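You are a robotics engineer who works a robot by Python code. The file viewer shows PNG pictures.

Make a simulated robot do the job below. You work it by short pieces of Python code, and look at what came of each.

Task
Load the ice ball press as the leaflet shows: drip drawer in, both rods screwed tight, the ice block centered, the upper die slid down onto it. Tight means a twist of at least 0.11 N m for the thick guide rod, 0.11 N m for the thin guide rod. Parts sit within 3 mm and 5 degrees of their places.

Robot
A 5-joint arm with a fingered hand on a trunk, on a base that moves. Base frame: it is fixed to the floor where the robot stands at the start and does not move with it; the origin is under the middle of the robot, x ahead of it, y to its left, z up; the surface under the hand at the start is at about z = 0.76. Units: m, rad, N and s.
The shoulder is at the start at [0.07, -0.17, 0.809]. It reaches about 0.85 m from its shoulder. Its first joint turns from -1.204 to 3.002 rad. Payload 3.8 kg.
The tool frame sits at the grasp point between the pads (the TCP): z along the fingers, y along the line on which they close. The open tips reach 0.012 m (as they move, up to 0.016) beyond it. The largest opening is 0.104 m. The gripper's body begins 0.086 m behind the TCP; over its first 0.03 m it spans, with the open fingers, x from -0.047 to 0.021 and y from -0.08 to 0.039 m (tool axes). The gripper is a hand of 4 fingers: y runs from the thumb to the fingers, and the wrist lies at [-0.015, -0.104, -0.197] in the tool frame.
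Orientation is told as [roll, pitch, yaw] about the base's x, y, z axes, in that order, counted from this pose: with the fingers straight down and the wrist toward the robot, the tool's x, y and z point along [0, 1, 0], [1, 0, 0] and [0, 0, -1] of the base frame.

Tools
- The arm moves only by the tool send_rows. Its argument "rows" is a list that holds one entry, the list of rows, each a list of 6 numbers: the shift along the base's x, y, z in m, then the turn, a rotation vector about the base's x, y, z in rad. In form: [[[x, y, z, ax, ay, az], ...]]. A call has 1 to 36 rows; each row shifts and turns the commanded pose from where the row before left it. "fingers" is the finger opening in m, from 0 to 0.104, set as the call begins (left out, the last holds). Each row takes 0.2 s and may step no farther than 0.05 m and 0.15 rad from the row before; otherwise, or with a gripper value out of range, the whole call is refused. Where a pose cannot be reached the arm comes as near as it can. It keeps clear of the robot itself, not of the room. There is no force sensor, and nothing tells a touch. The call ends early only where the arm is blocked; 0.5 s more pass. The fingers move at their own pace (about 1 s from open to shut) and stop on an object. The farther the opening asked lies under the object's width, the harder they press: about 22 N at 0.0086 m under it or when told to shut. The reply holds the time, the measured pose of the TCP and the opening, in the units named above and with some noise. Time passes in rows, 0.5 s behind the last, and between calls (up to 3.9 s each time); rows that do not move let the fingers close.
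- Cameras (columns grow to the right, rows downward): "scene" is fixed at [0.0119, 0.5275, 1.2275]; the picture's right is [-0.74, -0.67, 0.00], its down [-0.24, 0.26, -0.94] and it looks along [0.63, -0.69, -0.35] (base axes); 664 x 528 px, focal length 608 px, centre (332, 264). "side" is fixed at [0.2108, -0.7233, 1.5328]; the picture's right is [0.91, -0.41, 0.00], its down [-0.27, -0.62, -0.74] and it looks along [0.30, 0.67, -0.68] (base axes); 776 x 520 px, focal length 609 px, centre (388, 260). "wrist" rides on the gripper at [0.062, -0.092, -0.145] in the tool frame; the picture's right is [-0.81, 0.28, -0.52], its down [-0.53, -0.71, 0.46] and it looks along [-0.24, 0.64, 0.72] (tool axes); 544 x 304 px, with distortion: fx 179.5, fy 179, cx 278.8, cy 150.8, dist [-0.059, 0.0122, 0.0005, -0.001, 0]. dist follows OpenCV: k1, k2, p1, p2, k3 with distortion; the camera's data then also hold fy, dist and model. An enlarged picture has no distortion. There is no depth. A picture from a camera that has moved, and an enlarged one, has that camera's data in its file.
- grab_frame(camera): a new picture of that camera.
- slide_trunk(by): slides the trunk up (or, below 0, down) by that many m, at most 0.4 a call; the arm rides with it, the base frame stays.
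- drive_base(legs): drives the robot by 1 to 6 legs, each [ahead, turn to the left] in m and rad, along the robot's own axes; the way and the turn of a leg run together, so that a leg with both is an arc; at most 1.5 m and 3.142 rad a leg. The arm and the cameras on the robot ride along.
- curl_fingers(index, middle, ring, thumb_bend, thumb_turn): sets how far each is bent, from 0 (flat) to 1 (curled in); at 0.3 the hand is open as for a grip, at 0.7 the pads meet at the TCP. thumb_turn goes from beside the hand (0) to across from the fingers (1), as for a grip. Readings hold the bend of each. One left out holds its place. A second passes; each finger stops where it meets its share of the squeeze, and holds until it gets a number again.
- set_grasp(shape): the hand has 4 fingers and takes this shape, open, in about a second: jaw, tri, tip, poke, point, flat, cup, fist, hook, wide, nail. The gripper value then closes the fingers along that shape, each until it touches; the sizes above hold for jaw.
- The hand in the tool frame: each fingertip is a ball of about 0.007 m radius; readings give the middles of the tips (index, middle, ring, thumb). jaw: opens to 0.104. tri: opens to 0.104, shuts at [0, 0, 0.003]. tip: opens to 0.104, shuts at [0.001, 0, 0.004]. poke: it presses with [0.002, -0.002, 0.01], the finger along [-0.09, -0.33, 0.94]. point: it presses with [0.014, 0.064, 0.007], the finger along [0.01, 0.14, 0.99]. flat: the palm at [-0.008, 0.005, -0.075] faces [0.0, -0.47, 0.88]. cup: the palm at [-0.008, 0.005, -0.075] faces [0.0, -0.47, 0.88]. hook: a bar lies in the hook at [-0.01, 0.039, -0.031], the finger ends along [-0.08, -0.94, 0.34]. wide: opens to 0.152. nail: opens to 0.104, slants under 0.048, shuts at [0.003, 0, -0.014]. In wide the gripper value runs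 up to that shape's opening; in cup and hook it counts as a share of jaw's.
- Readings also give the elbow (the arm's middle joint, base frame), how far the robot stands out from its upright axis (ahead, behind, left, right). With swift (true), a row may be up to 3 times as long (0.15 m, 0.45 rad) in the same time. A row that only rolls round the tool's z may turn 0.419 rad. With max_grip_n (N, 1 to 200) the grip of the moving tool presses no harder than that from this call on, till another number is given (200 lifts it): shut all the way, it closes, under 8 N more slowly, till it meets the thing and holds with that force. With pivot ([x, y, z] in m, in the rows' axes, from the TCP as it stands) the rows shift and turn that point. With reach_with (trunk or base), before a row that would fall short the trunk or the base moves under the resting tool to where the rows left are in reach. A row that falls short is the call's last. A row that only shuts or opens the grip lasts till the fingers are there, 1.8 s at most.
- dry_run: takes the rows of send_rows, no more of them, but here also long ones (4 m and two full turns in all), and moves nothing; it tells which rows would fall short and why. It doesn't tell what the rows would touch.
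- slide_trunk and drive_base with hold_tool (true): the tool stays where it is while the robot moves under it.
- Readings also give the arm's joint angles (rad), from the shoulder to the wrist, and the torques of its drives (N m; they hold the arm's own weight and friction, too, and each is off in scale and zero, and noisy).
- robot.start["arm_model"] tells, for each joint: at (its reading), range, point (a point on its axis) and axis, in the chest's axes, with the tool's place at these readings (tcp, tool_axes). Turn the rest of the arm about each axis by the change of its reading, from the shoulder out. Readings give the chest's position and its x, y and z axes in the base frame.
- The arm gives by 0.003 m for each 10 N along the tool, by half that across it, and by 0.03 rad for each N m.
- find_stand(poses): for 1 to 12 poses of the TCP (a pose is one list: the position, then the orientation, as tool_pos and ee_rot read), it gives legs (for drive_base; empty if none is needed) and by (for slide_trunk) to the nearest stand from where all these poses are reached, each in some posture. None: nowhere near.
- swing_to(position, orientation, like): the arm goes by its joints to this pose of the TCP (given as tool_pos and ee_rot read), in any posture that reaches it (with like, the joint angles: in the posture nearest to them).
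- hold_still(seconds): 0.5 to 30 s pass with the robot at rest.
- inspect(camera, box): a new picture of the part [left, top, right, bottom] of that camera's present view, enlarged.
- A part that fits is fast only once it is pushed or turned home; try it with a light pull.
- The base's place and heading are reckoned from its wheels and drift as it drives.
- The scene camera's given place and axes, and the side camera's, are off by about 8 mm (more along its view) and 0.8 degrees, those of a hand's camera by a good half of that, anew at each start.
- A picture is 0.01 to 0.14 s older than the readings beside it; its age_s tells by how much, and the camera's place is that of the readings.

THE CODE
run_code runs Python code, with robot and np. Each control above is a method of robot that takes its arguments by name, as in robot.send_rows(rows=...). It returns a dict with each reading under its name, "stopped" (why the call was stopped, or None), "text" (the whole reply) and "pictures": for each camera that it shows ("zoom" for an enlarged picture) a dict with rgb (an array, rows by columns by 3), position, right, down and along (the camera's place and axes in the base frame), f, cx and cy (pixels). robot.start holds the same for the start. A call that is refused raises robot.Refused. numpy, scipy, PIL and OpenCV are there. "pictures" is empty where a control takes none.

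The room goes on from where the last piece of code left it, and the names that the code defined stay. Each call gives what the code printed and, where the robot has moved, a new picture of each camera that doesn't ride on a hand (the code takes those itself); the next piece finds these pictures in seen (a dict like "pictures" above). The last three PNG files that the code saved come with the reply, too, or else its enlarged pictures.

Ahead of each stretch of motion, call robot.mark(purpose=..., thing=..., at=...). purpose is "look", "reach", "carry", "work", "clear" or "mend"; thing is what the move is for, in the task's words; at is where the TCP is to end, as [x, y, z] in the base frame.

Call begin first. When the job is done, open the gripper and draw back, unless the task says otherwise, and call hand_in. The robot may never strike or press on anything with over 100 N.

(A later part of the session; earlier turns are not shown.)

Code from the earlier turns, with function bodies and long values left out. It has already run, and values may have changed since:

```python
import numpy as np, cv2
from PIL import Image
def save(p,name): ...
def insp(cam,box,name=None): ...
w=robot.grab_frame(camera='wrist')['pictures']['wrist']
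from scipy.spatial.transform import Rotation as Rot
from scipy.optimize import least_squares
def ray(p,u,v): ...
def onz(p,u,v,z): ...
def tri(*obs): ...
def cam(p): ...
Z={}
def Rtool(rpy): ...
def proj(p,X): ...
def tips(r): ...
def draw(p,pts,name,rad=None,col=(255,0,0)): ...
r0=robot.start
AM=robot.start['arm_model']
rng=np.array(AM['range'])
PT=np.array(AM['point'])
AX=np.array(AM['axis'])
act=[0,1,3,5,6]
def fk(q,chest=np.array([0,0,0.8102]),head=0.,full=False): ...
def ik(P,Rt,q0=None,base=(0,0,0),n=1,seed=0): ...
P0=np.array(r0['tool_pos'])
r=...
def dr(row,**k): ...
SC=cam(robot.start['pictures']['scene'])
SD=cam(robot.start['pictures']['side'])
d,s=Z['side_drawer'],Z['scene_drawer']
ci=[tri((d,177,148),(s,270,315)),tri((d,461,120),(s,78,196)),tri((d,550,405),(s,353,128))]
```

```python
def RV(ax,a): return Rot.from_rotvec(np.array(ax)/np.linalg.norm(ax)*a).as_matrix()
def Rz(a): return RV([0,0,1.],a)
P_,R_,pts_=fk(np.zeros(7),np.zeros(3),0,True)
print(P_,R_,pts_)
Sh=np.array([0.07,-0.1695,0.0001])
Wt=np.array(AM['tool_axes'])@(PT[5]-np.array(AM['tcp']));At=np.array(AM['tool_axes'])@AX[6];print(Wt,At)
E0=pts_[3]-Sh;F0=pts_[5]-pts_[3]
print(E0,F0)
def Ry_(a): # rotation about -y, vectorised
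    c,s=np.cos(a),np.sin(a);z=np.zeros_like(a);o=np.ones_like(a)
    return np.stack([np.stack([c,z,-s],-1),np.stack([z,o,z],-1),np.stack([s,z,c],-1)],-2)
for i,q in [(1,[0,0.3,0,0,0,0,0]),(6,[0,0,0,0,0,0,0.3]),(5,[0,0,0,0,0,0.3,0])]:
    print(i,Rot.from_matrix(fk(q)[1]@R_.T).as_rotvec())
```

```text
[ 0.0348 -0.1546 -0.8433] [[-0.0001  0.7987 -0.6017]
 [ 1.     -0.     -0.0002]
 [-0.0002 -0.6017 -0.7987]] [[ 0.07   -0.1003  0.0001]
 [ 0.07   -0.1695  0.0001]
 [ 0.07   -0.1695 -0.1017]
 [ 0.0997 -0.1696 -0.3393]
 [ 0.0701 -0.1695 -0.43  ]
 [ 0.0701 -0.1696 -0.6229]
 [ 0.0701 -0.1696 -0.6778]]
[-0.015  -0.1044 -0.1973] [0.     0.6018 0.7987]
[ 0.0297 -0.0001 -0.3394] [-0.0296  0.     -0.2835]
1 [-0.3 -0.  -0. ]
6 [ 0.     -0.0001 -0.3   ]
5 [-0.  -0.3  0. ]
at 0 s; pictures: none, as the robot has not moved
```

```python
RZ0=R_.copy()
def Rx_(a):
    c,s=np.cos(a),np.sin(a);z=np.zeros_like(a);o=np.ones_like(a)
    return np.stack([np.stack([o,z,z],-1),np.stack([z,c,s],-1),np.stack([z,-s,c],-1)],-2)
L1=np.hypot(E0[0],E0[2]);L2=np.hypot(F0[0],F0[2]);off4=np.arctan2(E0[0],-E0[2])-np.arctan2(F0[0],-F0[2])
wrap=lambda a:(a+np.pi)%(2*np.pi)-np.pi
def ikc(W,Rt,br):
    # W (n,3) wrist minus shoulder in chest axes, Rt (n,3,3) tool axes in chest axes
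    D2=(W**2).sum(-1);c=(D2-L1**2-L2**2)/(2*L1*L2)
    with np.errstate(invalid='ignore'):
        q4=np.arccos(c)+off4
        V=E0+Ry_(q4)@F0
        rho=np.hypot(W[:,0],W[:,2]);ph=np.arctan2(W[:,2],W[:,0])
        q1=wrap(ph+br*np.arccos(V[:,0]/rho)-0.9)+0.9
    W1=np.einsum('nji,nj->ni',Ry_(q1),W)
    sg=-np.sign(V[:,2])
    q2=np.arctan2(-W1[:,1]*sg,-W1[:,2]*sg)
    R4=Ry_(q1)@Rx_(q2)@Ry_(q4)
    M=np.swapaxes(R4,1,2)@Rt@RZ0.T
    a=-M[:,:,2]
    q6=np.arctan2(a[:,0],-a[:,2]);res=a[:,1]
    N=np.swapaxes(Ry_(q6),1,2)@M
    q7=-np.arctan2(N[:,1,0]-N[:,0,1],N[:,0,0]+N[:,1,1])
    return np.c_[q1,q2,q4,q6,q7],res
LO=rng[act,0];HI=rng[act,1]
def margin(q): return np.minimum(q-LO,HI-q).min(-1)
def q7(q5):
    q=np.zeros(7);q[act]=q5;return q
ZS=np.arange(0.55,1.489,0.004)
def stands(P,Rt,base=(0,0,0),mg=0.05):
    Rb=Rz(base[2]);Wc=Rb.T@(np.array(P)+Rt@Wt-[base[0],base[1],0])-Sh
    W=Wc-np.outer(ZS,[0,0,1]);Rc=np.repeat((Rb.T@Rt)[None],len(ZS),0);out=[]
    for br in(-1,1):
        q,res=ikc(W,Rc,br)
        for i in np.where(res[:-1]*res[1:]<0)[0]:
            if abs(res[i]-res[i+1])>0.2: continue
            t=res[i]/(res[i]-res[i+1]);qq=q[i]+t*(q[i+1]-q[i])
            if margin(qq)>mg: out.append(np.r_[qq,ZS[i]+t*0.004])
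    return out
print(stands([0.5,-0.35,0.78],Rtool([0,0,0.3])))
for nm,P in [('pick',[0.556,-0.352,0.775]),('place',[0.45,-0.155,0.782])]:
  for hd in [-0.4,-0.3,-0.2,-0.1,0,0.1,0.2,0.3,0.4,0.5]:
    s=''
    for yaw in np.arange(-180,180,10):
        o=stands(P,Rtool([0,0,np.radians(yaw)]),(0,0,hd))
        if o: s+=' %d(%s)'%(yaw,','.join('%.2f'%x[5] for x in o))
    print(nm,hd,s)
```

```text
[array([-0.8117,  2.2118,  1.8794, -0.0846,  1.9818,  1.0854])]
pick -0.4 
pick -0.3  -20(1.20)
pick -0.2 
pick -0.1  -30(1.21)
pick 0  -40(1.15) -30(1.32) 0(1.08) 10(1.04) 20(1.01) 30(0.97) 40(0.90)
pick 0.1  -50(1.15) -40(1.26) -30(1.38) 0(1.12) 10(1.10) 20(1.08) 30(1.06) 40(1.04) 50(0.66,1.01) 60(0.73,0.97)
pick 0.2  -60(1.19) -50(1.25) -40(1.32) -30(1.42) 0(1.15) 10(1.14) 20(1.13) 30(1.12) 40(1.11) 50(0.59,1.09) 60(0.63,1.07) 70(0.68,1.04) 80(0.72,1.02) 90(0.76,0.98) 100(0.80,0.96) 110(0.83,0.94) 120(0.95)
pick 0.3  -150(1.26) -90(1.18) -80(1.21) -70(1.25) -60(1.28) -50(1.32) -40(1.37) -30(1.45) 0(1.18) 10(1.18) 20(1.17) 30(1.17) 40(1.16) 50(1.14) 60(1.12) 70(1.11) 80(1.09) 90(1.07) 100(1.05) 110(1.05)
pick 0.4  -140(1.32) -130(1.32) -120(1.32) -110(1.31) -100(1.30) -90(1.31) -80(1.31) -70(1.33) -60(1.34) -50(1.37) -40(1.40) -30(1.47) -10(1.22) 0(1.22) 40(1.20) 50(1.18) 60(1.17) 70(1.15) 80(1.13) 90(1.12) 100(1.10)
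pick 0.5  -120(1.38) -110(1.38) -100(1.38) -90(1.38) -80(1.38) -70(1.38) -60(1.39) -50(1.40) -40(1.43) 10(1.25) 20(1.25) 30(1.24) 80(1.16) 90(1.15)
place -0.4 
place -0.3  0(1.48) 10(1.25) 160(1.29)
place -0.2  0(1.46) 10(1.16)
place -0.1  0(1.44)
place 0 
place 0.1  0(1.43) 40(1.00) 50(0.98) 60(0.94)
place 0.2  -10(1.16) 0(1.40) 20(1.09) 30(1.08) 40(1.08) 50(1.08) 60(1.08) 70(1.07) 80(1.06) 90(0.78,1.04) 100(0.83,1.01) 110(0.88,0.97)
place 0.3  -20(1.12) -10(1.22) 0(1.38) 10(1.13) 20(1.13) 30(1.13) 40(1.14) 50(1.14) 60(1.14) 70(1.14) 80(1.13) 90(1.13) 100(0.69,1.12) 110(0.72,1.11) 120(0.74,1.11) 130(1.11) 140(1.12)
place 0.4  -20(1.19) -10(1.25) 0(1.35) 10(1.15) 20(1.16) 30(1.17) 40(1.18) 50(1.19) 60(1.19) 70(1.19) 80(1.18) 90(1.18) 100(0.61,1.17) 110(0.63,1.17) 120(0.65,1.17)
place 0.5  -140(1.47) -30(1.19) -20(1.22) -10(1.25) 0(1.17,1.31) 30(1.22) 80(1.22) 90(1.22) 100(1.21)
at 0 s; pictures: none, as the robot has not moved
```

```python
def show(P,hd,yaws,base=(0,0),tilt=None):
    for yaw in yaws:
        Rt=Rtool([0,0,np.radians(yaw)])
        if tilt is not None: Rt=Rt@Rot.from_rotvec(tilt).as_matrix()
        o=stands(P,Rt,(*base,hd),mg=0.0)
        print('  ',yaw,[x.round(2).tolist() for x in o])
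print('pick .3');show([0.565,-0.32,0.775],0.3,range(-60,50,10))
print('place .3');show([0.43,-0.16,0.782],0.3,range(-20,180,10))
for hd in(0.2,0.3,0.4,0.5):
    print('gold',hd);show([0.525,-0.09,0.93],hd,range(-180,180,15))
```

```text
pick .3
   -60 [[0.09, 0.63, 1.64, -1.58, 1.34, 1.23]]
   -50 [[0.03, 0.6, 1.55, -1.34, 1.23, 1.27]]
   -40 [[0.01, 0.56, 1.39, -1.07, 1.09, 1.32]]
   -30 [[0.07, 0.49, 1.07, -0.71, 0.9, 1.4]]
   -20 []
   -10 []
   0 [[-1.03, 1.99, 1.77, -0.39, 2.24, 1.17]]
   10 [[-0.96, 1.91, 1.73, -0.24, 2.01, 1.17]]
   20 [[-0.92, 1.87, 1.68, -0.08, 1.83, 1.16]]
   30 [[-0.9, 1.86, 1.62, 0.09, 1.69, 1.15]]
   40 [[-0.89, 1.88, 1.55, 0.27, 1.56, 1.14]]
place .3
   -20 [[-0.16, 0.47, 2.5, -1.85, 0.84, 1.13]]
   -10 [[-0.35, 0.45, 2.29, -1.4, 0.75, 1.22]]
   0 [[-1.15, 2.4, 2.45, -1.15, 2.66, 1.15], [-0.37, 0.32, 1.81, -0.85, 0.51, 1.36]]
   10 [[-0.98, 2.15, 2.48, -1.0, 2.25, 1.13]]
   20 [[-0.91, 1.99, 2.44, -0.83, 1.95, 1.13]]
   30 [[-0.89, 1.9, 2.37, -0.66, 1.72, 1.14]]
   40 [[-0.89, 1.87, 2.3, -0.48, 1.55, 1.15]]
   50 [[-0.9, 1.88, 2.23, -0.31, 1.42, 1.16]]
   60 [[-0.91, 1.91, 2.17, -0.15, 1.31, 1.16]]
   70 [[-0.92, 1.96, 2.11, 0.01, 1.21, 1.16]]
   80 [[-0.93, 2.02, 2.05, 0.15, 1.12, 1.15]]
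   90 [[0.11, 2.53, 1.56, 1.49, 1.88, 0.64], [-0.94, 2.09, 2.0, 0.29, 1.02, 1.15]]
   100 [[0.06, 2.5, 1.6, 1.52, 1.71, 0.67], [-0.95, 2.17, 1.96, 0.42, 0.93, 1.14]]
   110 [[0.0, 2.5, 1.62, 1.56, 1.53, 0.69], [-0.97, 2.24, 1.91, 0.54, 0.83, 1.14]]
   120 [[-0.06, 2.51, 1.62, 1.61, 1.35, 0.71], [-1.0, 2.32, 1.87, 0.63, 0.72, 1.13]]
   130 [[-0.12, 2.55, 1.61, 1.67, 1.18, 0.72], [-1.04, 2.4, 1.82, 0.71, 0.61, 1.14]]
   140 [[-1.09, 2.48, 1.77, 0.77, 0.48, 1.14]]
   150 []
   160 []
   170 []
gold 0.2
   -180 []
   -165 []
   -150 []
   -135 []
   -120 []
   -105 []
   -90 []
   -75 []
   -60 []
   -45 []
   -30 []
   -15 []
   0 []
   15 []
   30 []
   45 []
   60 []
   75 []
   90 []
   105 []
   120 []
   135 []
   150 []
   165 []
gold 0.3
   -180 []
   -165 []
   -150 []
   -135 []
   -120 []
   -105 []
   -90 []
   -75 []
   -60 []
   -45 []
   -30 []
   -15 []
   0 [[-0.0, 0.22, 1.98, -1.37, 0.37, 1.38]]
   15 []
   30 [[-0.74, 2.53, 2.22, -0.42, 2.36, 1.2]]
   45 [[-0.63, 2.44, 2.16, -0.14, 2.09, 1.17]]
   60 [[-0.55, 2.41, 2.07, 0.16, 1.88, 1.13]]
   75 []
   90 []
   105 []
   120 []
   135 []
   150 []
   165 []
gold 0.4
   -180 []
   -165 []
   -150 []
   -135 []
   -120 []
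   -105 []
   -90 []
   -75 []
   -60 []
   -45 []
   -30 []
   -15 []
   0 [[-0.12, 0.31, 1.82, -1.12, 0.53, 1.44]]
   15 [[-1.04, 2.49, 2.21, -0.77, 2.6, 1.29]]
   30 [[-0.86, 2.3, 2.21, -0.54, 2.2, 1.25]]
   45 [[-0.79, 2.2, 2.14, -0.29, 1.9, 1.24]]
   60 [[-0.76, 2.17, 2.06, -0.03, 1.68, 1.23]]
   75 [[-0.74, 2.2, 1.96, 0.23, 1.5, 1.22]]
   90 [[-0.14, 2.51, 1.56, 1.23, 1.81, 0.87], [-0.71, 2.26, 1.87, 0.5, 1.35, 1.19]]
   105 [[-0.28, 2.47, 1.61, 1.23, 1.51, 0.95], [-0.67, 2.34, 1.78, 0.77, 1.21, 1.15]]
   120 [[-0.51, 2.46, 1.65, 1.17, 1.16, 1.05], [-0.58, 2.44, 1.67, 1.09, 1.11, 1.08]]
   135 []
   150 []
   165 []
gold 0.5
   -180 [[2.03, 0.34, 0.51, 1.43, -2.9, 0.75]]
   -165 []
   -150 []
   -135 []
   -120 []
   -105 []
   -90 []
   -75 []
   -60 []
   -45 []
   -30 []
   -15 [[-0.1, 0.51, 2.16, -1.62, 0.93, 1.34]]
   0 [[-0.2, 0.4, 1.75, -1.01, 0.69, 1.48]]
   15 [[-1.06, 2.25, 2.21, -0.82, 2.45, 1.31]]
   30 [[-0.92, 2.05, 2.18, -0.59, 2.03, 1.29]]
   45 [[-0.87, 1.97, 2.1, -0.34, 1.74, 1.29]]
   60 [[-0.86, 1.96, 2.01, -0.09, 1.53, 1.29]]
   75 [[-0.86, 2.01, 1.91, 0.16, 1.36, 1.29]]
   90 [[-0.06, 2.55, 1.23, 1.57, 1.94, 0.76], [-0.87, 2.08, 1.82, 0.4, 1.21, 1.27]]
   105 [[-0.13, 2.5, 1.31, 1.59, 1.69, 0.81], [-0.89, 2.16, 1.74, 0.61, 1.06, 1.26]]
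   120 [[-0.22, 2.49, 1.33, 1.65, 1.42, 0.85], [-0.92, 2.26, 1.66, 0.81, 0.89, 1.24]]
   135 [[-0.31, 2.52, 1.3, 1.76, 1.16, 0.87], [-0.98, 2.36, 1.58, 0.96, 0.71, 1.24]]
   150 [[-1.09, 2.47, 1.5, 1.05, 0.5, 1.26]]
   165 []
at 0 s; pictures: none, as the robot has not moved
```

```python
def zoomat(camn,X,half=None,name=None,scale=6):
    c={'scene':SC,'side':SD}[camn];u,v=proj(c,X)[0]
    Wd,Hh={'scene':(664,528),'side':(776,520)}[camn]
    w_,h_=Wd/scale/2,Hh/scale/2
    u=min(max(u,w_),Wd-w_);v=min(max(v,h_),Hh-h_)
    p=insp(camn,[float(u-w_),float(v-h_),float(u+w_),float(v+h_)],name);p['cam']=camn
    return p
def crop(p,box,k=3,name=None,grid=20,gain=1.0):
    l,t,r,b=box;im=np.clip(p['rgb'][t:b,l:r].astype(float)*gain,0,255).astype(np.uint8)
    im=cv2.resize(im,None,fx=k,fy=k,interpolation=cv2.INTER_CUBIC)
    if grid:
        for x in range((l//grid+1)*grid,r,grid):
            X=int((x-l+0.5)*k);cv2.line(im,(X,0),(X,6),(255,255,0),1);cv2.putText(im,str(x),(X-10,16),0,0.33,(255,255,0),1)
        for y in range((t//grid+1)*grid,b,grid):
            Y=int((y-t+0.5)*k);cv2.line(im,(0,Y),(6,Y),(255,255,0),1);cv2.putText(im,str(y),(8,Y+4),0,0.33,(255,255,0),1)
    if name: Image.fromarray(im).save(name)
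    return im
_=crop(Z['scene_hand0'],(70,270,570,470),2,'a.png',gain=1.6)
_=crop(Z['side_hand0'],(60,270,690,480),2,'b.png',gain=1.6)
Z['side_die']=zoomat('side',[0.41,0.026,0.80],name='c.png')
```

```text
at 0 s; pictures: a.png, b.png, c.png
```

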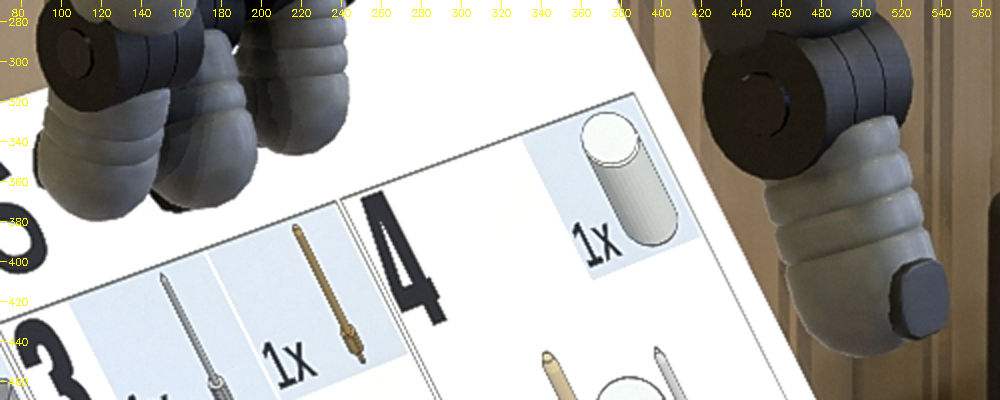

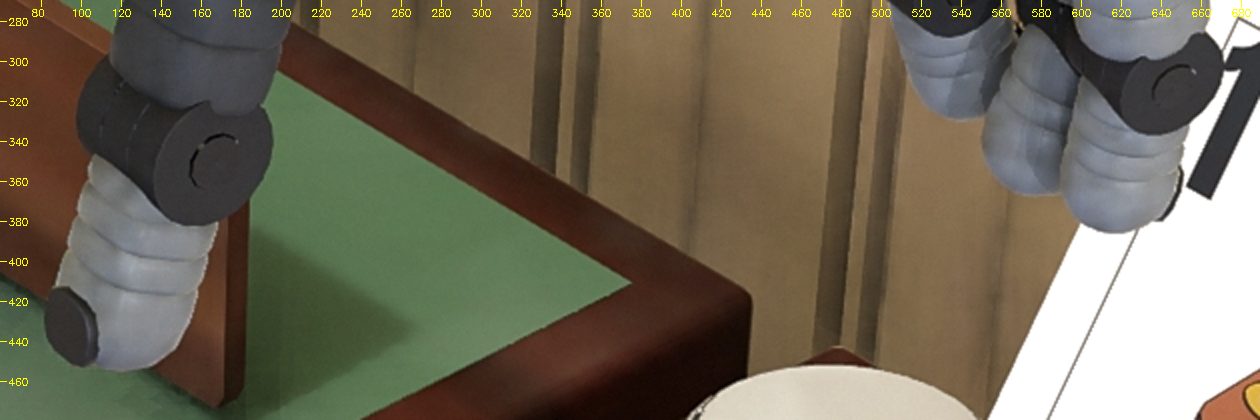

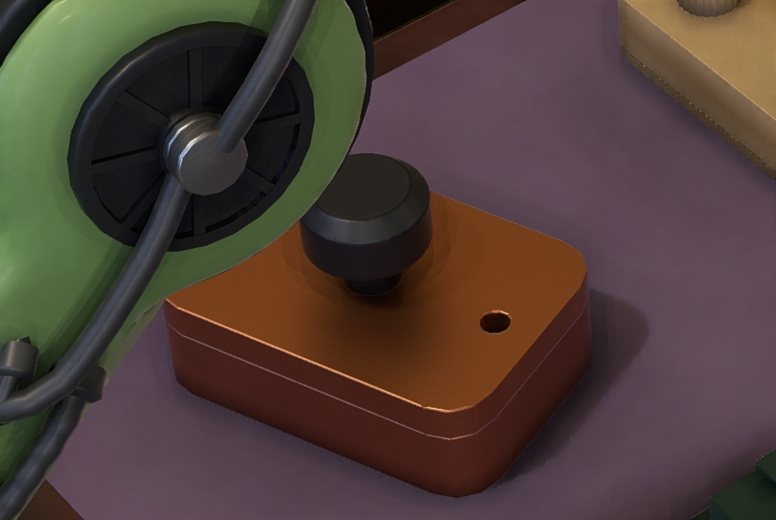

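```python
for k in Z: Z[k]['cam']=k.split('_')[0] if '_' in k else 'wrist'
w['cam']='wrist';SC['cam']='scene';SD['cam']='side'
CAL={'scene':np.zeros(6),'side':np.zeros(6),'wrist':np.zeros(6)}
def cc(p,C=None):
    c=(C or CAL)[p['cam']];B=np.array([p['right'],p['down'],p['along']],float).T
    U,_,Vt=np.linalg.svd(B);B=U@Vt
    q=cam(p);q['position']=np.array(p['position'])+B@c[:3]
    B=B@Rot.from_rotvec(c[3:]).as_matrix();q['right'],q['down'],q['along']=B.T
    if 'rgb' in p:q['rgb']=p['rgb']
    return q
OBS=[];KNOWN={};SAMEZ=[];VERT=[]
def ob(n,p,u,v,s=1.5): OBS.append((n,cam(p),u,v,s))
T0=tips(r0)
for i,n in enumerate(['i0','m0','r0','t0']): KNOWN[n]=(T0[i],0.001)
for n,u,v in [('i0',120,349),('m0',169,345),('r0',214,319),('t0',499,410)]: ob(n,Z['scene_hand0'],u,v,3)
for n,u,v in [('i0',539,301),('m0',579,339),('r0',619,357),('t0',123,420)]: ob(n,Z['side_hand0'],u,v,3)
def pair(n,a,ua,va,b,ub,vb,s=1.5): ob(n,a,ua,va,s);ob(n,b,ub,vb,s)
pair('gold',Z['side_press'],346.5,105,Z['scene_press'],258,211.5,1);ob('gold',w,213,264.6,0.7)
pair('white',Z['side_press'],489,221.5,Z['scene_press'],362,110.5,1);ob('white',w,255.2,267,0.7)
pair('thickT',Z['side_rods'],538.5,107,Z['scene_rods'],346,29)
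pair('thinT',Z['side_rods'],468,58,Z['scene_rods'],249,95);ob('thinT',w,100.5,187.5,1)
pair('thickC',Z['side_rods'],539,254,Z['scene_rods'],358,279,2)
pair('thinC',Z['side_rods'],472,204,Z['scene_rods'],266,355,2)
pair('knob',Z['side_die'],365,187,Z['scene_die'],334,88)
pair('pFL',Z['side_press'],143,263,Z['scene_press'],468,497,2.5)
pair('pFR',Z['side_press'],381,483,Z['scene_press'],623,284,2.5)
pair('lTL',SD,503,112,SC,179,180,1);ob('lTL',w,247,80.5,1)
pair('lTR',SD,749,238,SC,314,139,1)
pair('lBL',SD,431,266,SC,273,360,1.5)
pair('d1',Z['side_drawer'],177,148,Z['scene_drawer'],270,315,2.5)
pair('d2',Z['side_drawer'],461,120,Z['scene_drawer'],78,196,2.5)
pair('d3',Z['side_drawer'],550,405,Z['scene_drawer'],353,128,2.5)
pair('ice',Z['side_ice'],386,160,Z['scene_ice'],318,160,4);ob('ice',w,167.5,104,1)
SAMEZ+=[('gold','white'),('d1','d2'),('d2','d3'),('pFL','pFR'),('lTL','lTR'),('thickT','thinT'),('thickC','thinC')]
VERT+=[('thickT','thickC'),('thinT','thinC')]
PTS={}
def bundle(verbose=True):
    names=sorted({o[0] for o in OBS});idx={n:i for i,n in enumerate(names)}
    X0=[]
    for n in names:
        X0.append(KNOWN[n][0] if n in KNOWN else PTS[n] if n in PTS else tri(*[(cc(o[1]),o[2],o[3]) for o in OBS if o[0]==n])[0])
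    cams=['scene','side','wrist']
    def f(x):
        C={c:x[6*i:6*i+6] for i,c in enumerate(cams)};X=x[18:].reshape(-1,3);r=[]
        for n,p,u,v,s in OBS: r+=list((proj(cc(p,C),X[idx[n]])[0]-[u,v])/s)
        for c in cams:
            k=0.55 if c=='wrist' else 1;r+=list(C[c]/(k*np.array([.005,.005,.008,.008,.008,.008])))
        for n,(P,s) in KNOWN.items():
            if n in idx:r+=list((X[idx[n]]-P)/s)
        for a,b in SAMEZ:r.append((X[idx[a],2]-X[idx[b],2])/0.0004)
        for a,b in VERT:r+=list((X[idx[a],:2]-X[idx[b],:2])/0.001)
        return np.array(r)
    s=least_squares(f,np.r_[np.concatenate([CAL[c] for c in cams]),np.ravel(X0)],loss='soft_l1',f_scale=2,x_scale=0.001)
    for i,c in enumerate(cams):CAL[c]=s.x[6*i:6*i+6].copy()
    for n in names:PTS[n]=s.x[18+3*idx[n]:21+3*idx[n]].copy()
    cov=np.linalg.inv(s.jac.T@s.jac);sd=np.sqrt(np.diag(cov))
    if verbose:
        print(CAL)
        for n in names:print(n,PTS[n],(1000*sd[18+3*idx[n]:21+3*idx[n]]).round(1),[np.round(s.fun[2*j:2*j+2],1).tolist() for j,o in enumerate(OBS) if o[0]==n])
bundle()
```

```text
{'scene': array([ 0.0056,  0.0009, -0.0018, -0.0049, -0.0016,  0.0026]), 'side': array([ 0.0042, -0.0033,  0.0021, -0.0037, -0.0001,  0.0041]), 'wrist': array([ 0.0018, -0.0041, -0.0049,  0.0002,  0.0024,  0.0065])}
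d1 [ 0.5358 -0.2918  0.7784] [1.6 1.7 1.9] [[-0.2, -0.4], [0.2, -0.7]]
d2 [ 0.606  -0.315   0.7786] [1.7 1.8 1.9] [[-0.1, 0.4], [-0.3, 0.2]]
d3 [ 0.5807 -0.3927  0.7787] [1.8 2.1 2. ] [[0.1, 0.1], [-0.1, 0.3]]
gold [ 0.526  -0.0914  0.8265] [1.2 1.1 1.5] [[0.2, -0.3], [0.1, 0.0], [-0.0, 0.5]]
i0 [ 0.6522 -0.0597  1.0598] [0.8 0.7 0.7] [[-0.3, 0.2], [0.5, -0.1]]
ice [0.7881 0.174  0.8183] [2.1 1.9 2.1] [[-0.5, 0.3], [-0.1, -0.1], [1.0, -0.8]]
knob [0.4097 0.0247 0.8299] [1.6 1.6 1.6] [[-0.0, 0.0], [-0.0, -0.0]]
lBL [ 0.6183 -0.0103  0.7655] [2.8 2.5 3. ] [[-0.2, 0.2], [-0.2, -0.2]]
lTL [0.7609 0.0311 1.0265] [1.9 1.5 1.3] [[-0.1, 0.2], [-0.1, 0.4], [0.2, -0.1]]
lTR [ 0.8749 -0.3717  1.0264] [2.8 2.3 1.4] [[-0.0, -0.1], [0.1, -0.5]]
m0 [ 0.6532 -0.0769  1.0584] [0.7 0.7 0.7] [[0.0, -0.2], [0.0, -0.1]]
pFL [ 0.4368 -0.0842  0.7647] [1.8 1.7 2. ] [[0.2, -0.9], [0.5, -0.1]]
pFR [ 0.4778 -0.2265  0.7649] [1.8 1.7 2. ] [[0.1, 0.4], [-0.2, 0.4]]
r0 [ 0.654  -0.0931  1.0624] [0.7 0.7 0.7] [[0.3, -0.2], [-0.2, -0.0]]
t0 [ 0.5356 -0.0656  1.0603] [0.7 0.7 0.7] [[0.2, 0.3], [0.0, -0.4]]
thickC [0.5677 0.0537 0.8016] [1.4 1.4 1.8] [[-0.3, -0.1], [-0.0, -0.3]]
thickT [0.5676 0.0537 0.9039] [1.2 1.3 1.2] [[-0.1, 0.6], [-0.3, 0.0]]
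thinC [0.5513 0.1109 0.8017] [1.5 1.6 1.8] [[0.2, -0.5], [0.3, 0.5]]
thinT [0.551  0.111  0.9038] [1.3 1.5 1.2] [[-0.1, 0.4], [0.1, -0.4], [-0.2, -0.9]]
white [ 0.5491 -0.1721  0.8266] [1.2 1.2 1.5] [[0.1, 0.1], [-0.1, 0.1], [-0.2, 0.2]]
at 0 s; pictures: none, as the robot has not moved
```

```python
def warp(p,O,ex,ey,xr,yr,ppm=5,name=None,gain=1.0,grid=10,corr=True):
    # plane O + x*ex + y*ey, x to the right, y up, ranges in mm
    q=cc(p) if corr else p
    xs=np.arange(xr[0]*ppm,xr[1]*ppm+1)/ppm;ys=np.arange(yr[1]*ppm,yr[0]*ppm-1,-1)/ppm
    X,Y=np.meshgrid(xs,ys);P=np.array(O)+1e-3*(X.reshape(-1,1)*np.array(ex)+Y.reshape(-1,1)*np.array(ey))
    uv=proj(q,P).reshape(*X.shape,2).astype(np.float32)
    im=cv2.remap(p['rgb'],uv[...,0],uv[...,1],cv2.INTER_CUBIC)
    im=np.clip(255*(im/255.)**(1/gain),0,255).astype(np.uint8)
    if grid:
        ov=im.copy()
        for x in range(int(np.ceil(xr[0]/grid))*grid,int(xr[1])+1,grid):
            u=int((x-xr[0])*ppm);cv2.line(ov,(u,0),(u,im.shape[0]),(0,255,255) if x else (255,255,0),1)
        for y in range(int(np.ceil(yr[0]/grid))*grid,int(yr[1])+1,grid):
            v=int((yr[1]-y)*ppm);cv2.line(ov,(0,v),(im.shape[1],v),(0,255,255) if y else (255,255,0),1)
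        im=cv2.addWeighted(im,0.75,ov,0.25,0)
        for x in range(int(np.ceil(xr[0]/grid))*grid,int(xr[1])+1,grid): cv2.putText(im,str(x),(int((x-xr[0])*ppm)+1,10),0,0.33,(255,255,0),1)
        for y in range(int(np.ceil(yr[0]/grid))*grid,int(yr[1])+1,grid): cv2.putText(im,str(y),(1,int((yr[1]-y)*ppm)-2),0,0.33,(255,255,0),1)
    if name: Image.fromarray(im).save(name)
    return im
PC=(PTS['gold']+PTS['white'])/2;dv=PTS['white']-PTS['gold'];PH=np.arctan2(dv[0],-dv[1])
pf=np.array([np.cos(PH),np.sin(PH),0]);pr=np.array([np.sin(PH),-np.cos(PH),0]);ez=np.array([0,0,1.])
def pc(X): return np.array([(X-PC)@pr,(X-PC)@pf,X[2]])*1000
def pw(r,f,z): return np.r_[(PC+1e-3*(r*pr+f*pf))[:2],z]
print(PC,np.degrees(PH))
sp,cp=cc(Z['side_press']),cc(Z['scene_press'])
for n,a,b in [('railR top outer tip',(414,391),(533,227)),('railR top inner tip',(385,366),(518,254)),('railR bottom inner tip',(386,391),(516,299)),('railL top outer',(214,210),(397,400)),('railL top inner',(238,233),(417,369)),('deck FR',(446,361),(489,209)),('deck FL',(244,184),(350,373))]:
    X,e=tri((sp,*a),(cp,*b));print(n,pc(X).round(1),e)
warp(Z['side_press'],pw(0,0,0.7648),pr,pf,(-90,90),(-100,70),4,'a.png',1.8)
warp(Z['side_press'],pw(0,0,0.7855),pr,pf,(-90,90),(-100,70),4,'b.png',1.8)
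dd=PTS['d1']-PTS['d2']
DH=np.arctan2(*(PTS['d2']-PTS['d3'])[1::-1]);print(np.degrees(DH),np.degrees(np.arctan2(dd[1],dd[0]))-90)
DC=(PTS['d1']+PTS['d3'])/2
df=np.array([np.cos(DH),np.sin(DH),0]);drr=np.array([np.sin(DH),-np.cos(DH),0])
_=warp(Z['side_drawer'],DC,drr,df,(-60,60),(-60,75),6,'c.png',1.3)
```

```text
[ 0.5376 -0.1317  0.8265] 15.966039213342112
railR top outer tip [ 61.7 -55.4 786.3] [np.float64(0.3), np.float64(0.3)]
railR top inner tip [ 44.6 -55.7 784.6] [np.float64(0.4), np.float64(0.4)]
railR bottom inner tip [ 44.7 -55.1 768. ] [np.float64(1.0), np.float64(1.0)]
railL top outer [-62.  -55.1 784.6] [np.float64(0.5), np.float64(0.5)]
railL top inner [-45.  -55.5 786.1] [np.float64(0.3), np.float64(0.3)]
deck FR [ 61.3 -39.1 790.2] [np.float64(0.4), np.float64(0.4)]
deck FL [-61.5 -39.4 789.8] [np.float64(0.6), np.float64(0.6)]
71.92349840864644 71.77226567375948
at 0 s; pictures: a.png, b.png, c.png
```

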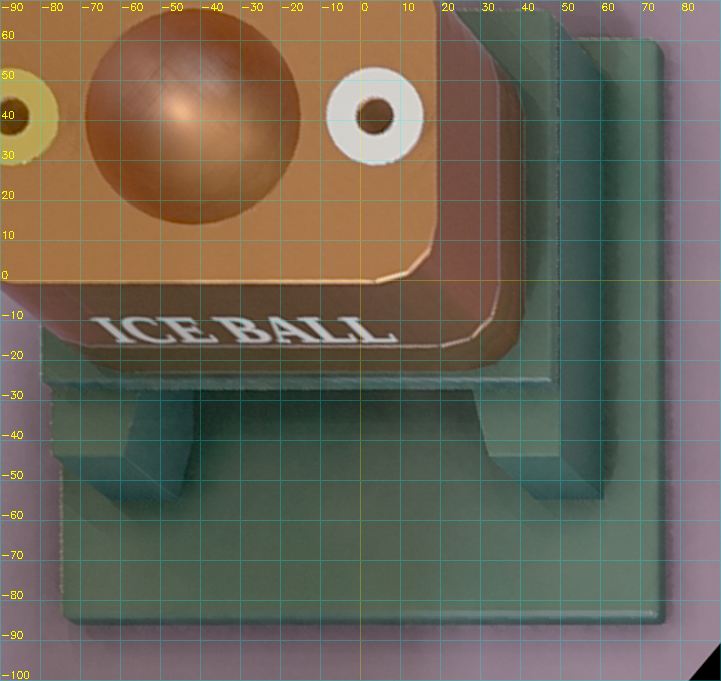

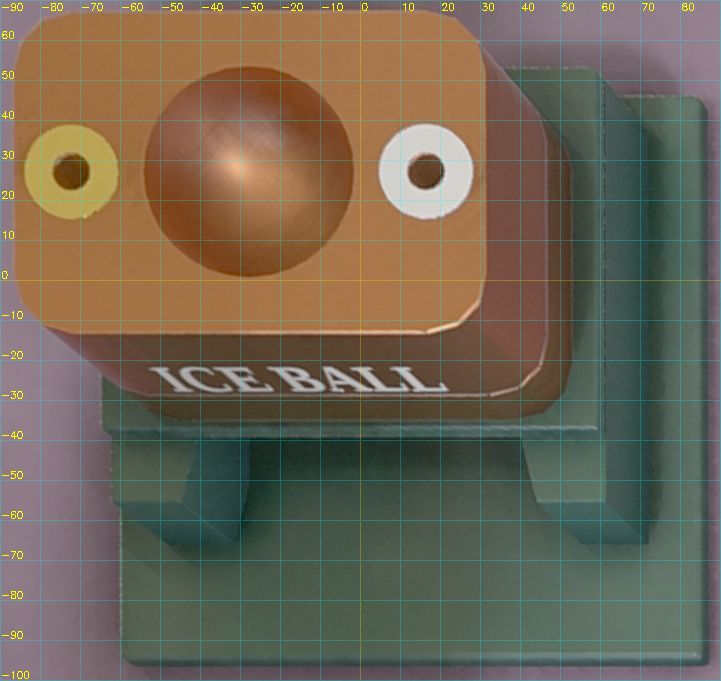

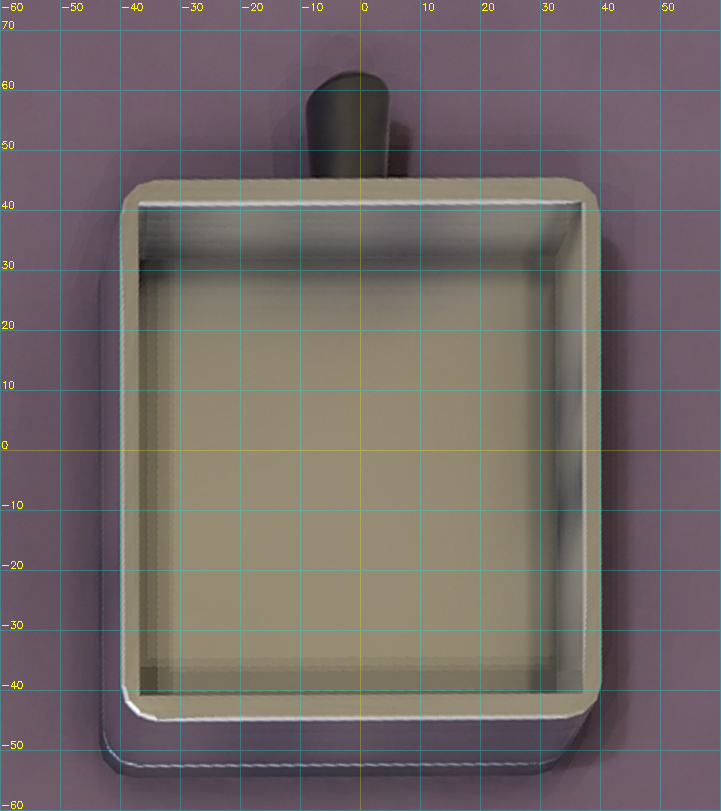

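```python
def Rg(yaw,ty=0,tx=0): return Rtool([0,0,yaw])@Rot.from_rotvec([0,ty,0]).as_matrix()@Rot.from_rotvec([tx,0,0]).as_matrix()
print(Rg(0,0.2)[:,2],Rg(0,0.2)[:,0])
Ppick=np.r_[(DC+0.030*df)[:2],0.776];Pplace=pw(0,-95,0.783)
for hd in (0.1,0.2,0.3,0.35,0.4,0.45,0.5):
    print('hd',hd)
    for ty in(-30,-20,-10,0,10,20,30):
        a=stands(Ppick,Rg(DH-np.pi/2,np.radians(ty)),(0,0,hd),0.0);b=stands(Pplace,Rg(PH+np.pi/2,np.radians(ty)),(0,0,hd),0.0)
        print('  ',ty,[x.round(2).tolist() for x in a],'|',[x.round(2).tolist() for x in b if x[5]>0.9])
```

```text
[ 0.      0.1987 -0.9801] [0.     0.9801 0.1987]
hd 0.1
   -30 [] | [[-0.46, 2.21, 2.24, 0.31, 0.72, 0.98]]
   -20 [] | []
   -10 [[0.21, 0.4, 1.61, -1.29, 0.38, 1.23]] | []
   0 [] | []
   10 [[-1.04, 2.4, 1.82, -0.42, 2.84, 1.13]] | []
   20 [[-0.84, 2.21, 1.85, -0.27, 2.75, 1.07]] | []
   30 [[-0.71, 2.05, 1.84, -0.13, 2.7, 1.04]] | []
hd 0.2
   -30 [] | [[-0.74, 1.98, 2.18, 0.15, 0.45, 1.09]]
   -20 [[0.26, 0.57, 1.88, -1.7, 0.37, 1.11]] | [[-0.74, 2.14, 2.12, 0.28, 0.67, 1.08]]
   -10 [[0.1, 0.47, 1.44, -1.06, 0.52, 1.3]] | [[-0.72, 2.28, 2.04, 0.47, 0.88, 1.06]]
   0 [] | [[-0.66, 2.4, 1.95, 0.72, 1.08, 1.01]]
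   10 [[-1.06, 2.21, 1.81, -0.46, 2.73, 1.15]] | []
   20 [[-0.88, 1.99, 1.83, -0.32, 2.61, 1.12]] | []
   30 [[-0.75, 1.81, 1.8, -0.17, 2.53, 1.1]] | []
hd 0.3
   -30 [[0.33, 0.74, 2.0, -1.98, 0.32, 1.03]] | [[-0.87, 1.79, 2.1, 0.12, 0.29, 1.15]]
   -20 [[0.04, 0.64, 1.73, -1.42, 0.59, 1.21]] | [[-0.9, 1.96, 2.05, 0.22, 0.52, 1.15]]
   -10 [[0.03, 0.52, 1.3, -0.9, 0.66, 1.35]] | [[-0.91, 2.11, 1.98, 0.36, 0.73, 1.14]]
   0 [] | [[-0.92, 2.24, 1.9, 0.55, 0.91, 1.12]]
   10 [[-1.05, 2.0, 1.79, -0.48, 2.61, 1.18]] | [[-0.92, 2.33, 1.8, 0.76, 1.08, 1.09]]
   20 [[-0.88, 1.77, 1.78, -0.33, 2.46, 1.16]] | [[-0.88, 2.41, 1.71, 1.0, 1.24, 1.05]]
   30 [] | [[-0.75, 2.47, 1.62, 1.33, 1.44, 0.96]]
hd 0.35
   -30 [[0.11, 0.77, 1.92, -1.77, 0.5, 1.11]] | [[-0.92, 1.7, 2.06, 0.12, 0.23, 1.18]]
   -20 [[-0.03, 0.67, 1.66, -1.33, 0.67, 1.25]] | [[-0.94, 1.88, 2.02, 0.21, 0.46, 1.17]]
   -10 [[-0.01, 0.55, 1.24, -0.84, 0.72, 1.37]] | [[-0.97, 2.03, 1.95, 0.34, 0.67, 1.16]]
   0 [] | [[-0.99, 2.16, 1.87, 0.51, 0.86, 1.15]]
   10 [[-1.04, 1.9, 1.78, -0.49, 2.55, 1.19]] | [[-1.0, 2.26, 1.77, 0.71, 1.03, 1.13]]
   20 [[-0.88, 1.66, 1.74, -0.33, 2.39, 1.18]] | [[-0.99, 2.34, 1.68, 0.93, 1.18, 1.1]]
   30 [] | [[-0.96, 2.4, 1.6, 1.17, 1.33, 1.05]]
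hd 0.4
   -30 [[-0.01, 0.79, 1.84, -1.64, 0.63, 1.16]] | []
   -20 [[-0.09, 0.69, 1.59, -1.24, 0.76, 1.27]] | [[-0.98, 1.8, 1.98, 0.21, 0.41, 1.19]]
   -10 [[-0.04, 0.57, 1.19, -0.78, 0.79, 1.38]] | [[-1.02, 1.96, 1.92, 0.33, 0.63, 1.19]]
   0 [] | [[-1.04, 2.09, 1.84, 0.49, 0.81, 1.18]]
   10 [[-1.03, 1.79, 1.76, -0.49, 2.48, 1.2]] | [[-1.06, 2.19, 1.75, 0.68, 0.98, 1.16]]
   20 [] | [[-1.07, 2.28, 1.65, 0.89, 1.13, 1.13]]
   30 [[-0.75, 1.36, 1.59, -0.11, 2.22, 1.21]] | [[-1.06, 2.34, 1.57, 1.12, 1.28, 1.09]]
hd 0.45
   -30 [[-0.11, 0.81, 1.77, -1.54, 0.73, 1.2]] | []
   -20 [[-0.15, 0.72, 1.53, -1.17, 0.84, 1.3]] | [[-1.02, 1.72, 1.94, 0.21, 0.37, 1.21]]
   -10 [[-0.08, 0.6, 1.14, -0.73, 0.86, 1.39]] | [[-1.05, 1.88, 1.89, 0.32, 0.58, 1.21]]
   0 [] | [[-1.09, 2.01, 1.81, 0.48, 0.78, 1.2]]
   10 [[-1.01, 1.67, 1.73, -0.48, 2.41, 1.22]] | [[-1.11, 2.12, 1.72, 0.66, 0.95, 1.18]]
   20 [[-0.85, 1.43, 1.64, -0.29, 2.23, 1.22]] | [[-1.12, 2.21, 1.63, 0.87, 1.1, 1.16]]
   30 [[-0.73, 1.26, 1.51, -0.07, 2.14, 1.24]] | [[-1.13, 2.27, 1.54, 1.08, 1.24, 1.12]]
hd 0.5
   -30 [[-0.18, 0.82, 1.7, -1.46, 0.82, 1.23]] | [[-0.99, 1.45, 1.93, 0.17, 0.08, 1.24]]
   -20 [[-0.2, 0.73, 1.47, -1.11, 0.91, 1.32]] | []
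   -10 [[-0.11, 0.62, 1.09, -0.68, 0.92, 1.4]] | [[-1.08, 1.8, 1.86, 0.32, 0.54, 1.22]]
   0 [] | [[-1.12, 1.94, 1.78, 0.47, 0.74, 1.21]]
   10 [] | [[-1.15, 2.06, 1.69, 0.65, 0.91, 1.2]]
   20 [[-0.82, 1.32, 1.57, -0.26, 2.16, 1.25]] | []
   30 [[-0.7, 1.16, 1.41, -0.02, 2.08, 1.26]] | []
at 0 s; pictures: none, as the robot has not moved
```

```python
for z in (0.795,0.797,0.799,0.801,0.803):
    a=onz(cc(Z['side_die']),495,322,z);b=onz(cc(Z['scene_die']),324,323.5,z)
    print(z,a,b,(a+b)/2,np.linalg.norm(a-b),np.degrees(np.arctan2(*(b-a)[1::-1])))
ex,ey=np.array([1.,0,0]),np.array([0,1.,0])
K=PTS['knob']
A=warp(Z['side_die'],[K[0],K[1],0.798],ex,ey,(-70,70),(-70,70),4,None,1.4)
B=warp(Z['scene_die'],[K[0],K[1],0.798],ex,ey,(-70,70),(-70,70),4,None,1.4)
Image.fromarray(np.hstack([A,B])).save('a.png')
def elev(p,X,xr,yr,ppm=5,name=None,gain=1.3):
    q=cc(p);d=np.array(X)-q['position'];d[2]=0;d/=np.linalg.norm(d)
    return warp(p,X,np.cross(d,ez),ez,xr,yr,ppm,name,gain)
A=elev(Z['scene_rods'],np.r_[PTS['thickT'][:2],0.76],(-25,25),(0,150),5)
B=elev(Z['scene_rods'],np.r_[PTS['thinT'][:2],0.76],(-25,25),(0,150),5)
C=elev(Z['scene_die'],np.r_[K[:2],0.76],(-45,45),(-40,110),5)
Image.fromarray(np.hstack([A,B,C])).save('b.png')
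A=elev(Z['scene_ice'],np.r_[PTS['ice'][:2],0.76],(-55,55),(-25,80),5)
B=warp(Z['scene_ice'],PTS['ice'],ex,ey,(-50,50),(-50,55),5)
Image.fromarray(np.hstack([A,B])).save('c.png')
```

```text
0.795 [ 0.4346 -0.0076  0.795 ] [0.3846 0.0578 0.795 ] [0.4096 0.0251 0.795 ] 0.08231283613623373 127.41134222782061
0.797 [ 0.434  -0.0095  0.797 ] [0.3829 0.06   0.797 ] [0.4085 0.0252 0.797 ] 0.08628391234023954 126.37002293845987
0.799 [ 0.4334 -0.0114  0.799 ] [0.3811 0.0621 0.799 ] [0.4073 0.0254 0.799 ] 0.09028097662847874 125.42061863465096
0.801 [ 0.4329 -0.0134  0.801 ] [0.3794 0.0643 0.801 ] [0.4061 0.0255 0.801 ] 0.0943007244381072 124.5519327590726
0.803 [ 0.4323 -0.0153  0.803 ] [0.3776 0.0665 0.803 ] [0.4049 0.0256 0.803 ] 0.0983403741828242 123.75444406181322
at 0 s; pictures: a.png, b.png, c.png
```

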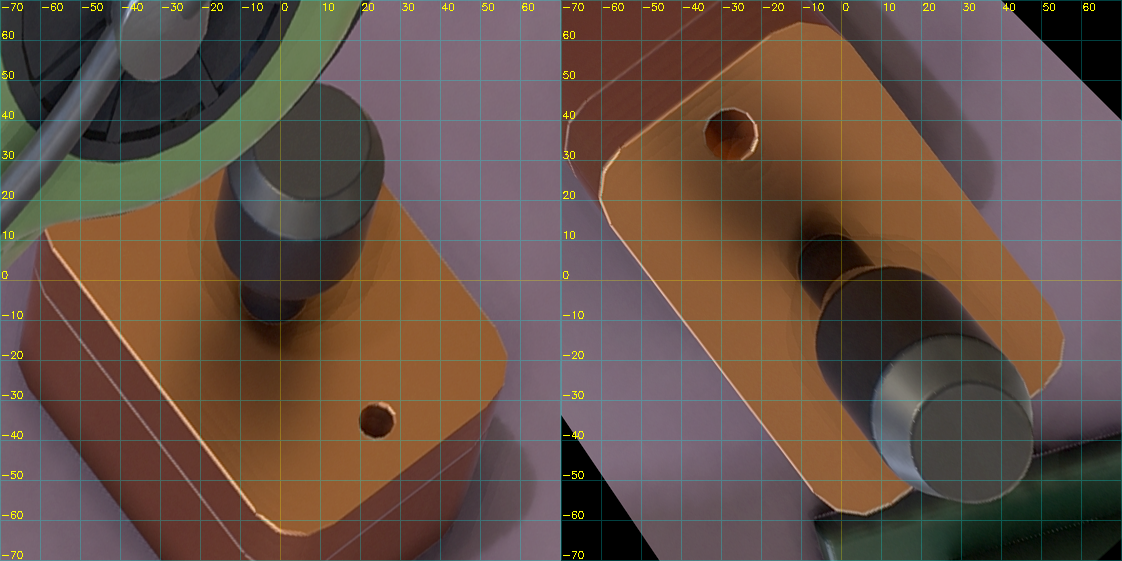

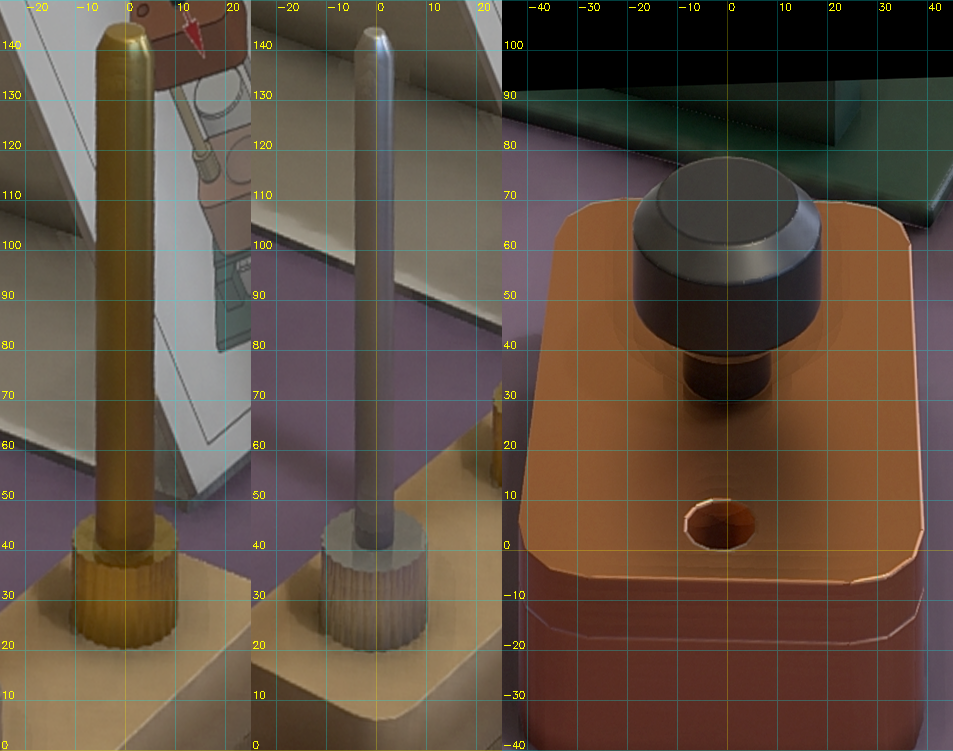

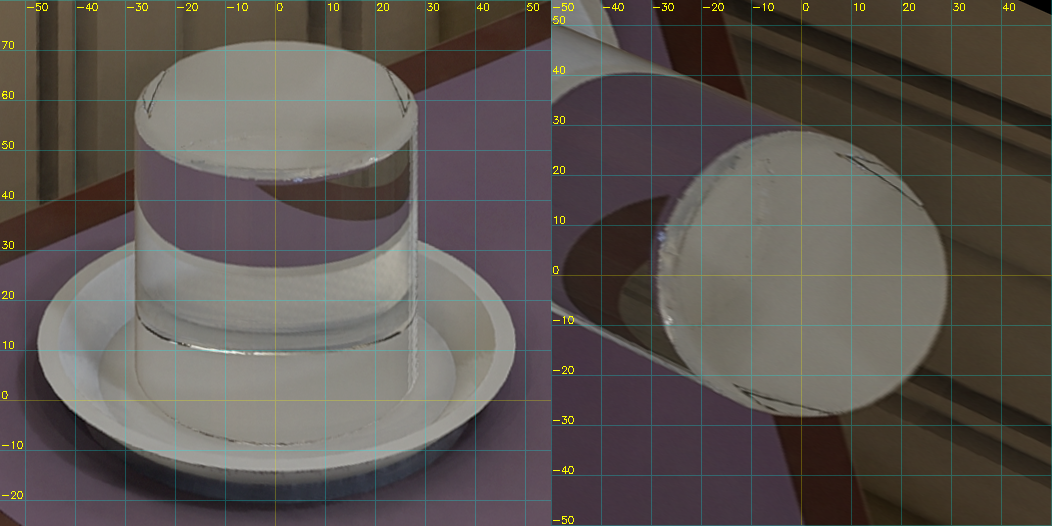

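```python
LOC=dict(thick=[0.5676,0.0537,0.89],thin=[0.551,0.111,0.89],gold=[0.526,-0.0914,0.935],white=[0.5491,-0.1721,0.935],ice=[0.788,0.174,0.805],iceP=[0.5376,-0.1317,0.868],die=[0.4093,0.025,0.82],dieP=[0.5376,-0.1317,0.97])
def fam(x): return 'O' if x[1]>1.1 else ('D' if x[0]<1.3 else 'H')
def scan(base,tys=(-20,-10,0,10,20),names=None,step=10):
    for n,P in LOC.items():
        if names and n not in names: continue
        print(n)
        for ty in tys:
            s=''
            for yaw in range(-90,180,step):
                for x in stands(P,Rg(np.radians(yaw),np.radians(ty)),base,0.03):
                    if x[5]>0.88: s+=' %d%s%.2f'%(yaw,fam(x),x[5])
            print('   ',ty,s)
scan((0,0,0.42))
```

```text
thick
    -20 
    -10 
    0  20D1.46
    10 
    20 
thin
    -20 
    -10 
    0  30D1.30
    10 
    20 
gold
    -20  20D1.28 30D1.44 40O1.27 50O1.24 60O1.24 70O1.24 80O1.25 90O1.25 100O1.25 110O1.24 120O1.22 130O0.90 130O1.21 140O0.94 140O1.19 150O0.97 150O1.18 160O0.98 160O1.17 170O1.19
    -10  0D1.24 10D1.38 30O1.28 40O1.26 50O1.25 60O1.25 70O1.25 80O1.25 90O1.24 100O1.23 110O1.22 120O0.91 120O1.20 130O0.94 130O1.19 140O0.97 140O1.17 150O0.98 150O1.17 160O1.19
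    0  -10D1.33 0D1.46 20O1.28 30O1.27 40O1.26 50O1.26 60O1.25 70O1.25 80O1.23 90O1.22 100O0.89 100O1.20 110O0.93 110O1.18 120O0.97 120O1.16 130O1.00 130O1.14 140O1.15
    10  -30D1.25 -20D1.36 0O1.29 10O1.27 20O1.26 30O1.26 40O1.26 50O1.25 60O1.24 70O1.22 80O1.20 90O0.92 90O1.17 100O0.98 100O1.13
    20  -40D1.22 -30D1.34 -20D1.48 -10O1.26 0O1.26 10O1.26 20O1.26 30O1.25 40O1.24 50O1.23 60O1.20 70O0.89 70O1.17 80O0.96 80O1.12
white
    -20  0D1.31 10D1.38 20D1.48 30O1.31 40O1.29 50O1.29 60O1.30 70O1.31 80O1.31 90O1.30 100O1.29 110O1.28 120O1.27 130O1.26 140O1.25 150O1.25 160O1.25
    -10  -20D1.31 -10D1.38 0D1.46 20O1.32 30O1.31 40O1.31 50O1.31 60O1.31 70O1.31 80O1.30 90O1.29 100O1.28 110O1.27 120O1.26 130O1.25 140O1.25 150O1.26
    0  -40D1.30 -30D1.37 -20D1.43 10O1.32 20O1.31 30O1.31 40O1.31 50O1.31 60O1.30 70O1.29 80O1.28 90O1.27 100O1.26 110O1.25 120O1.24 130O1.24 140O1.26
    10  -50D1.31 -40D1.38 -30D1.44 -10O1.33 0O1.32 10O1.31 20O1.31 30O1.31 40O1.30 50O1.29 60O1.28 70O1.26 80O1.25 90O1.23 100O1.22 110O0.88 110O1.21 120O0.88 120O1.21 130O1.23
    20  -60D1.27 -50D1.34 -40D1.40 -20O1.30 -10O1.31 0O1.31 10O1.31 20O1.31 30O1.30 40O1.28 50O1.27 60O1.24 70O1.22 80O1.19 90O0.91 90O1.17 100O0.93 100O1.15 110O0.94 110O1.15 120O1.17
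ice
    -20 
    -10 
    0 
    10 
    20 
iceP
    -20  10D1.22 20D1.33 40O1.21 50O1.20 60O1.21 70O1.21 80O1.22 90O1.21 100O1.21 110O1.20 120O1.19 130O1.18 140O1.16 150O1.16 160O1.16 170O1.18
    -10  -10D1.21 0D1.31 10D1.42 30O1.23 40O1.22 50O1.22 60O1.22 70O1.22 80O1.21 90O1.21 100O1.20 110O1.18 120O1.17 130O1.16 140O1.16 150O1.17 160O1.19
    0  -20D1.28 -10D1.37 10O1.25 20O1.23 30O1.22 40O1.22 50O1.22 60O1.22 70O1.21 80O1.20 90O1.18 100O1.17 110O1.16 120O1.15 130O1.15 140O1.16 150O1.18
    10  -40D1.21 -30D1.30 -20D1.39 0O1.23 10O1.23 20O1.22 30O1.22 40O1.22 50O1.21 60O1.20 70O1.18 80O1.16 90O1.14 100O1.13 110O1.11 120O1.11 130O1.12
    20  -50D1.18 -40D1.27 -30D1.36 -10O1.22 0O1.22 10O1.22 20O1.22 30O1.21 40O1.20 50O1.19 60O1.16 70O1.14 80O1.11 90O0.88 90O1.07 100O0.94 100O1.03 120O0.95 120O1.03
die
    -20 
    -10  40D1.37
    0 
    10 
    20  50O0.98
dieP
    -20  10D1.33 20D1.43 40O1.31 50O1.30 60O1.31 70O1.31 80O1.32 90O1.32 100O1.31 110O1.30 120O1.29 130O0.89 130O1.28 140O0.92 140O1.27 150O0.94 150O1.26 160O0.94 160O1.26 170O1.28
    -10  -10D1.31 0D1.41 30O1.33 40O1.32 50O1.32 60O1.32 70O1.32 80O1.31 90O1.31 100O1.30 110O1.29 120O0.89 120O1.28 130O0.92 130O1.27 140O0.93 140O1.26 150O0.93 150O1.27 160O1.29
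    0  -20D1.38 -10D1.47 10O1.35 20O1.33 30O1.33 40O1.32 50O1.32 60O1.32 70O1.31 80O1.30 90O1.29 100O1.27 110O0.91 110O1.26 120O0.93 120O1.25 130O0.94 130O1.25 140O1.26 150O1.28
    10  -40D1.31 -30D1.40 0O1.34 10O1.33 20O1.33 30O1.32 40O1.32 50O1.31 60O1.30 70O1.28 80O1.27 90O0.90 90O1.25 100O0.94 100O1.23 110O0.96 110O1.21 120O0.97 120O1.21 130O1.23
    20  -50D1.28 -40D1.37 -30D1.46 -10O1.32 0O1.32 10O1.32 20O1.32 30O1.32 40O1.30 50O1.29 60O1.27 70O0.88 70O1.24 80O0.93 80O1.21 90O0.98 90O1.17 100O1.04 100O1.13 120O1.06 120O1.13
at 0 s; pictures: none, as the robot has not moved
```

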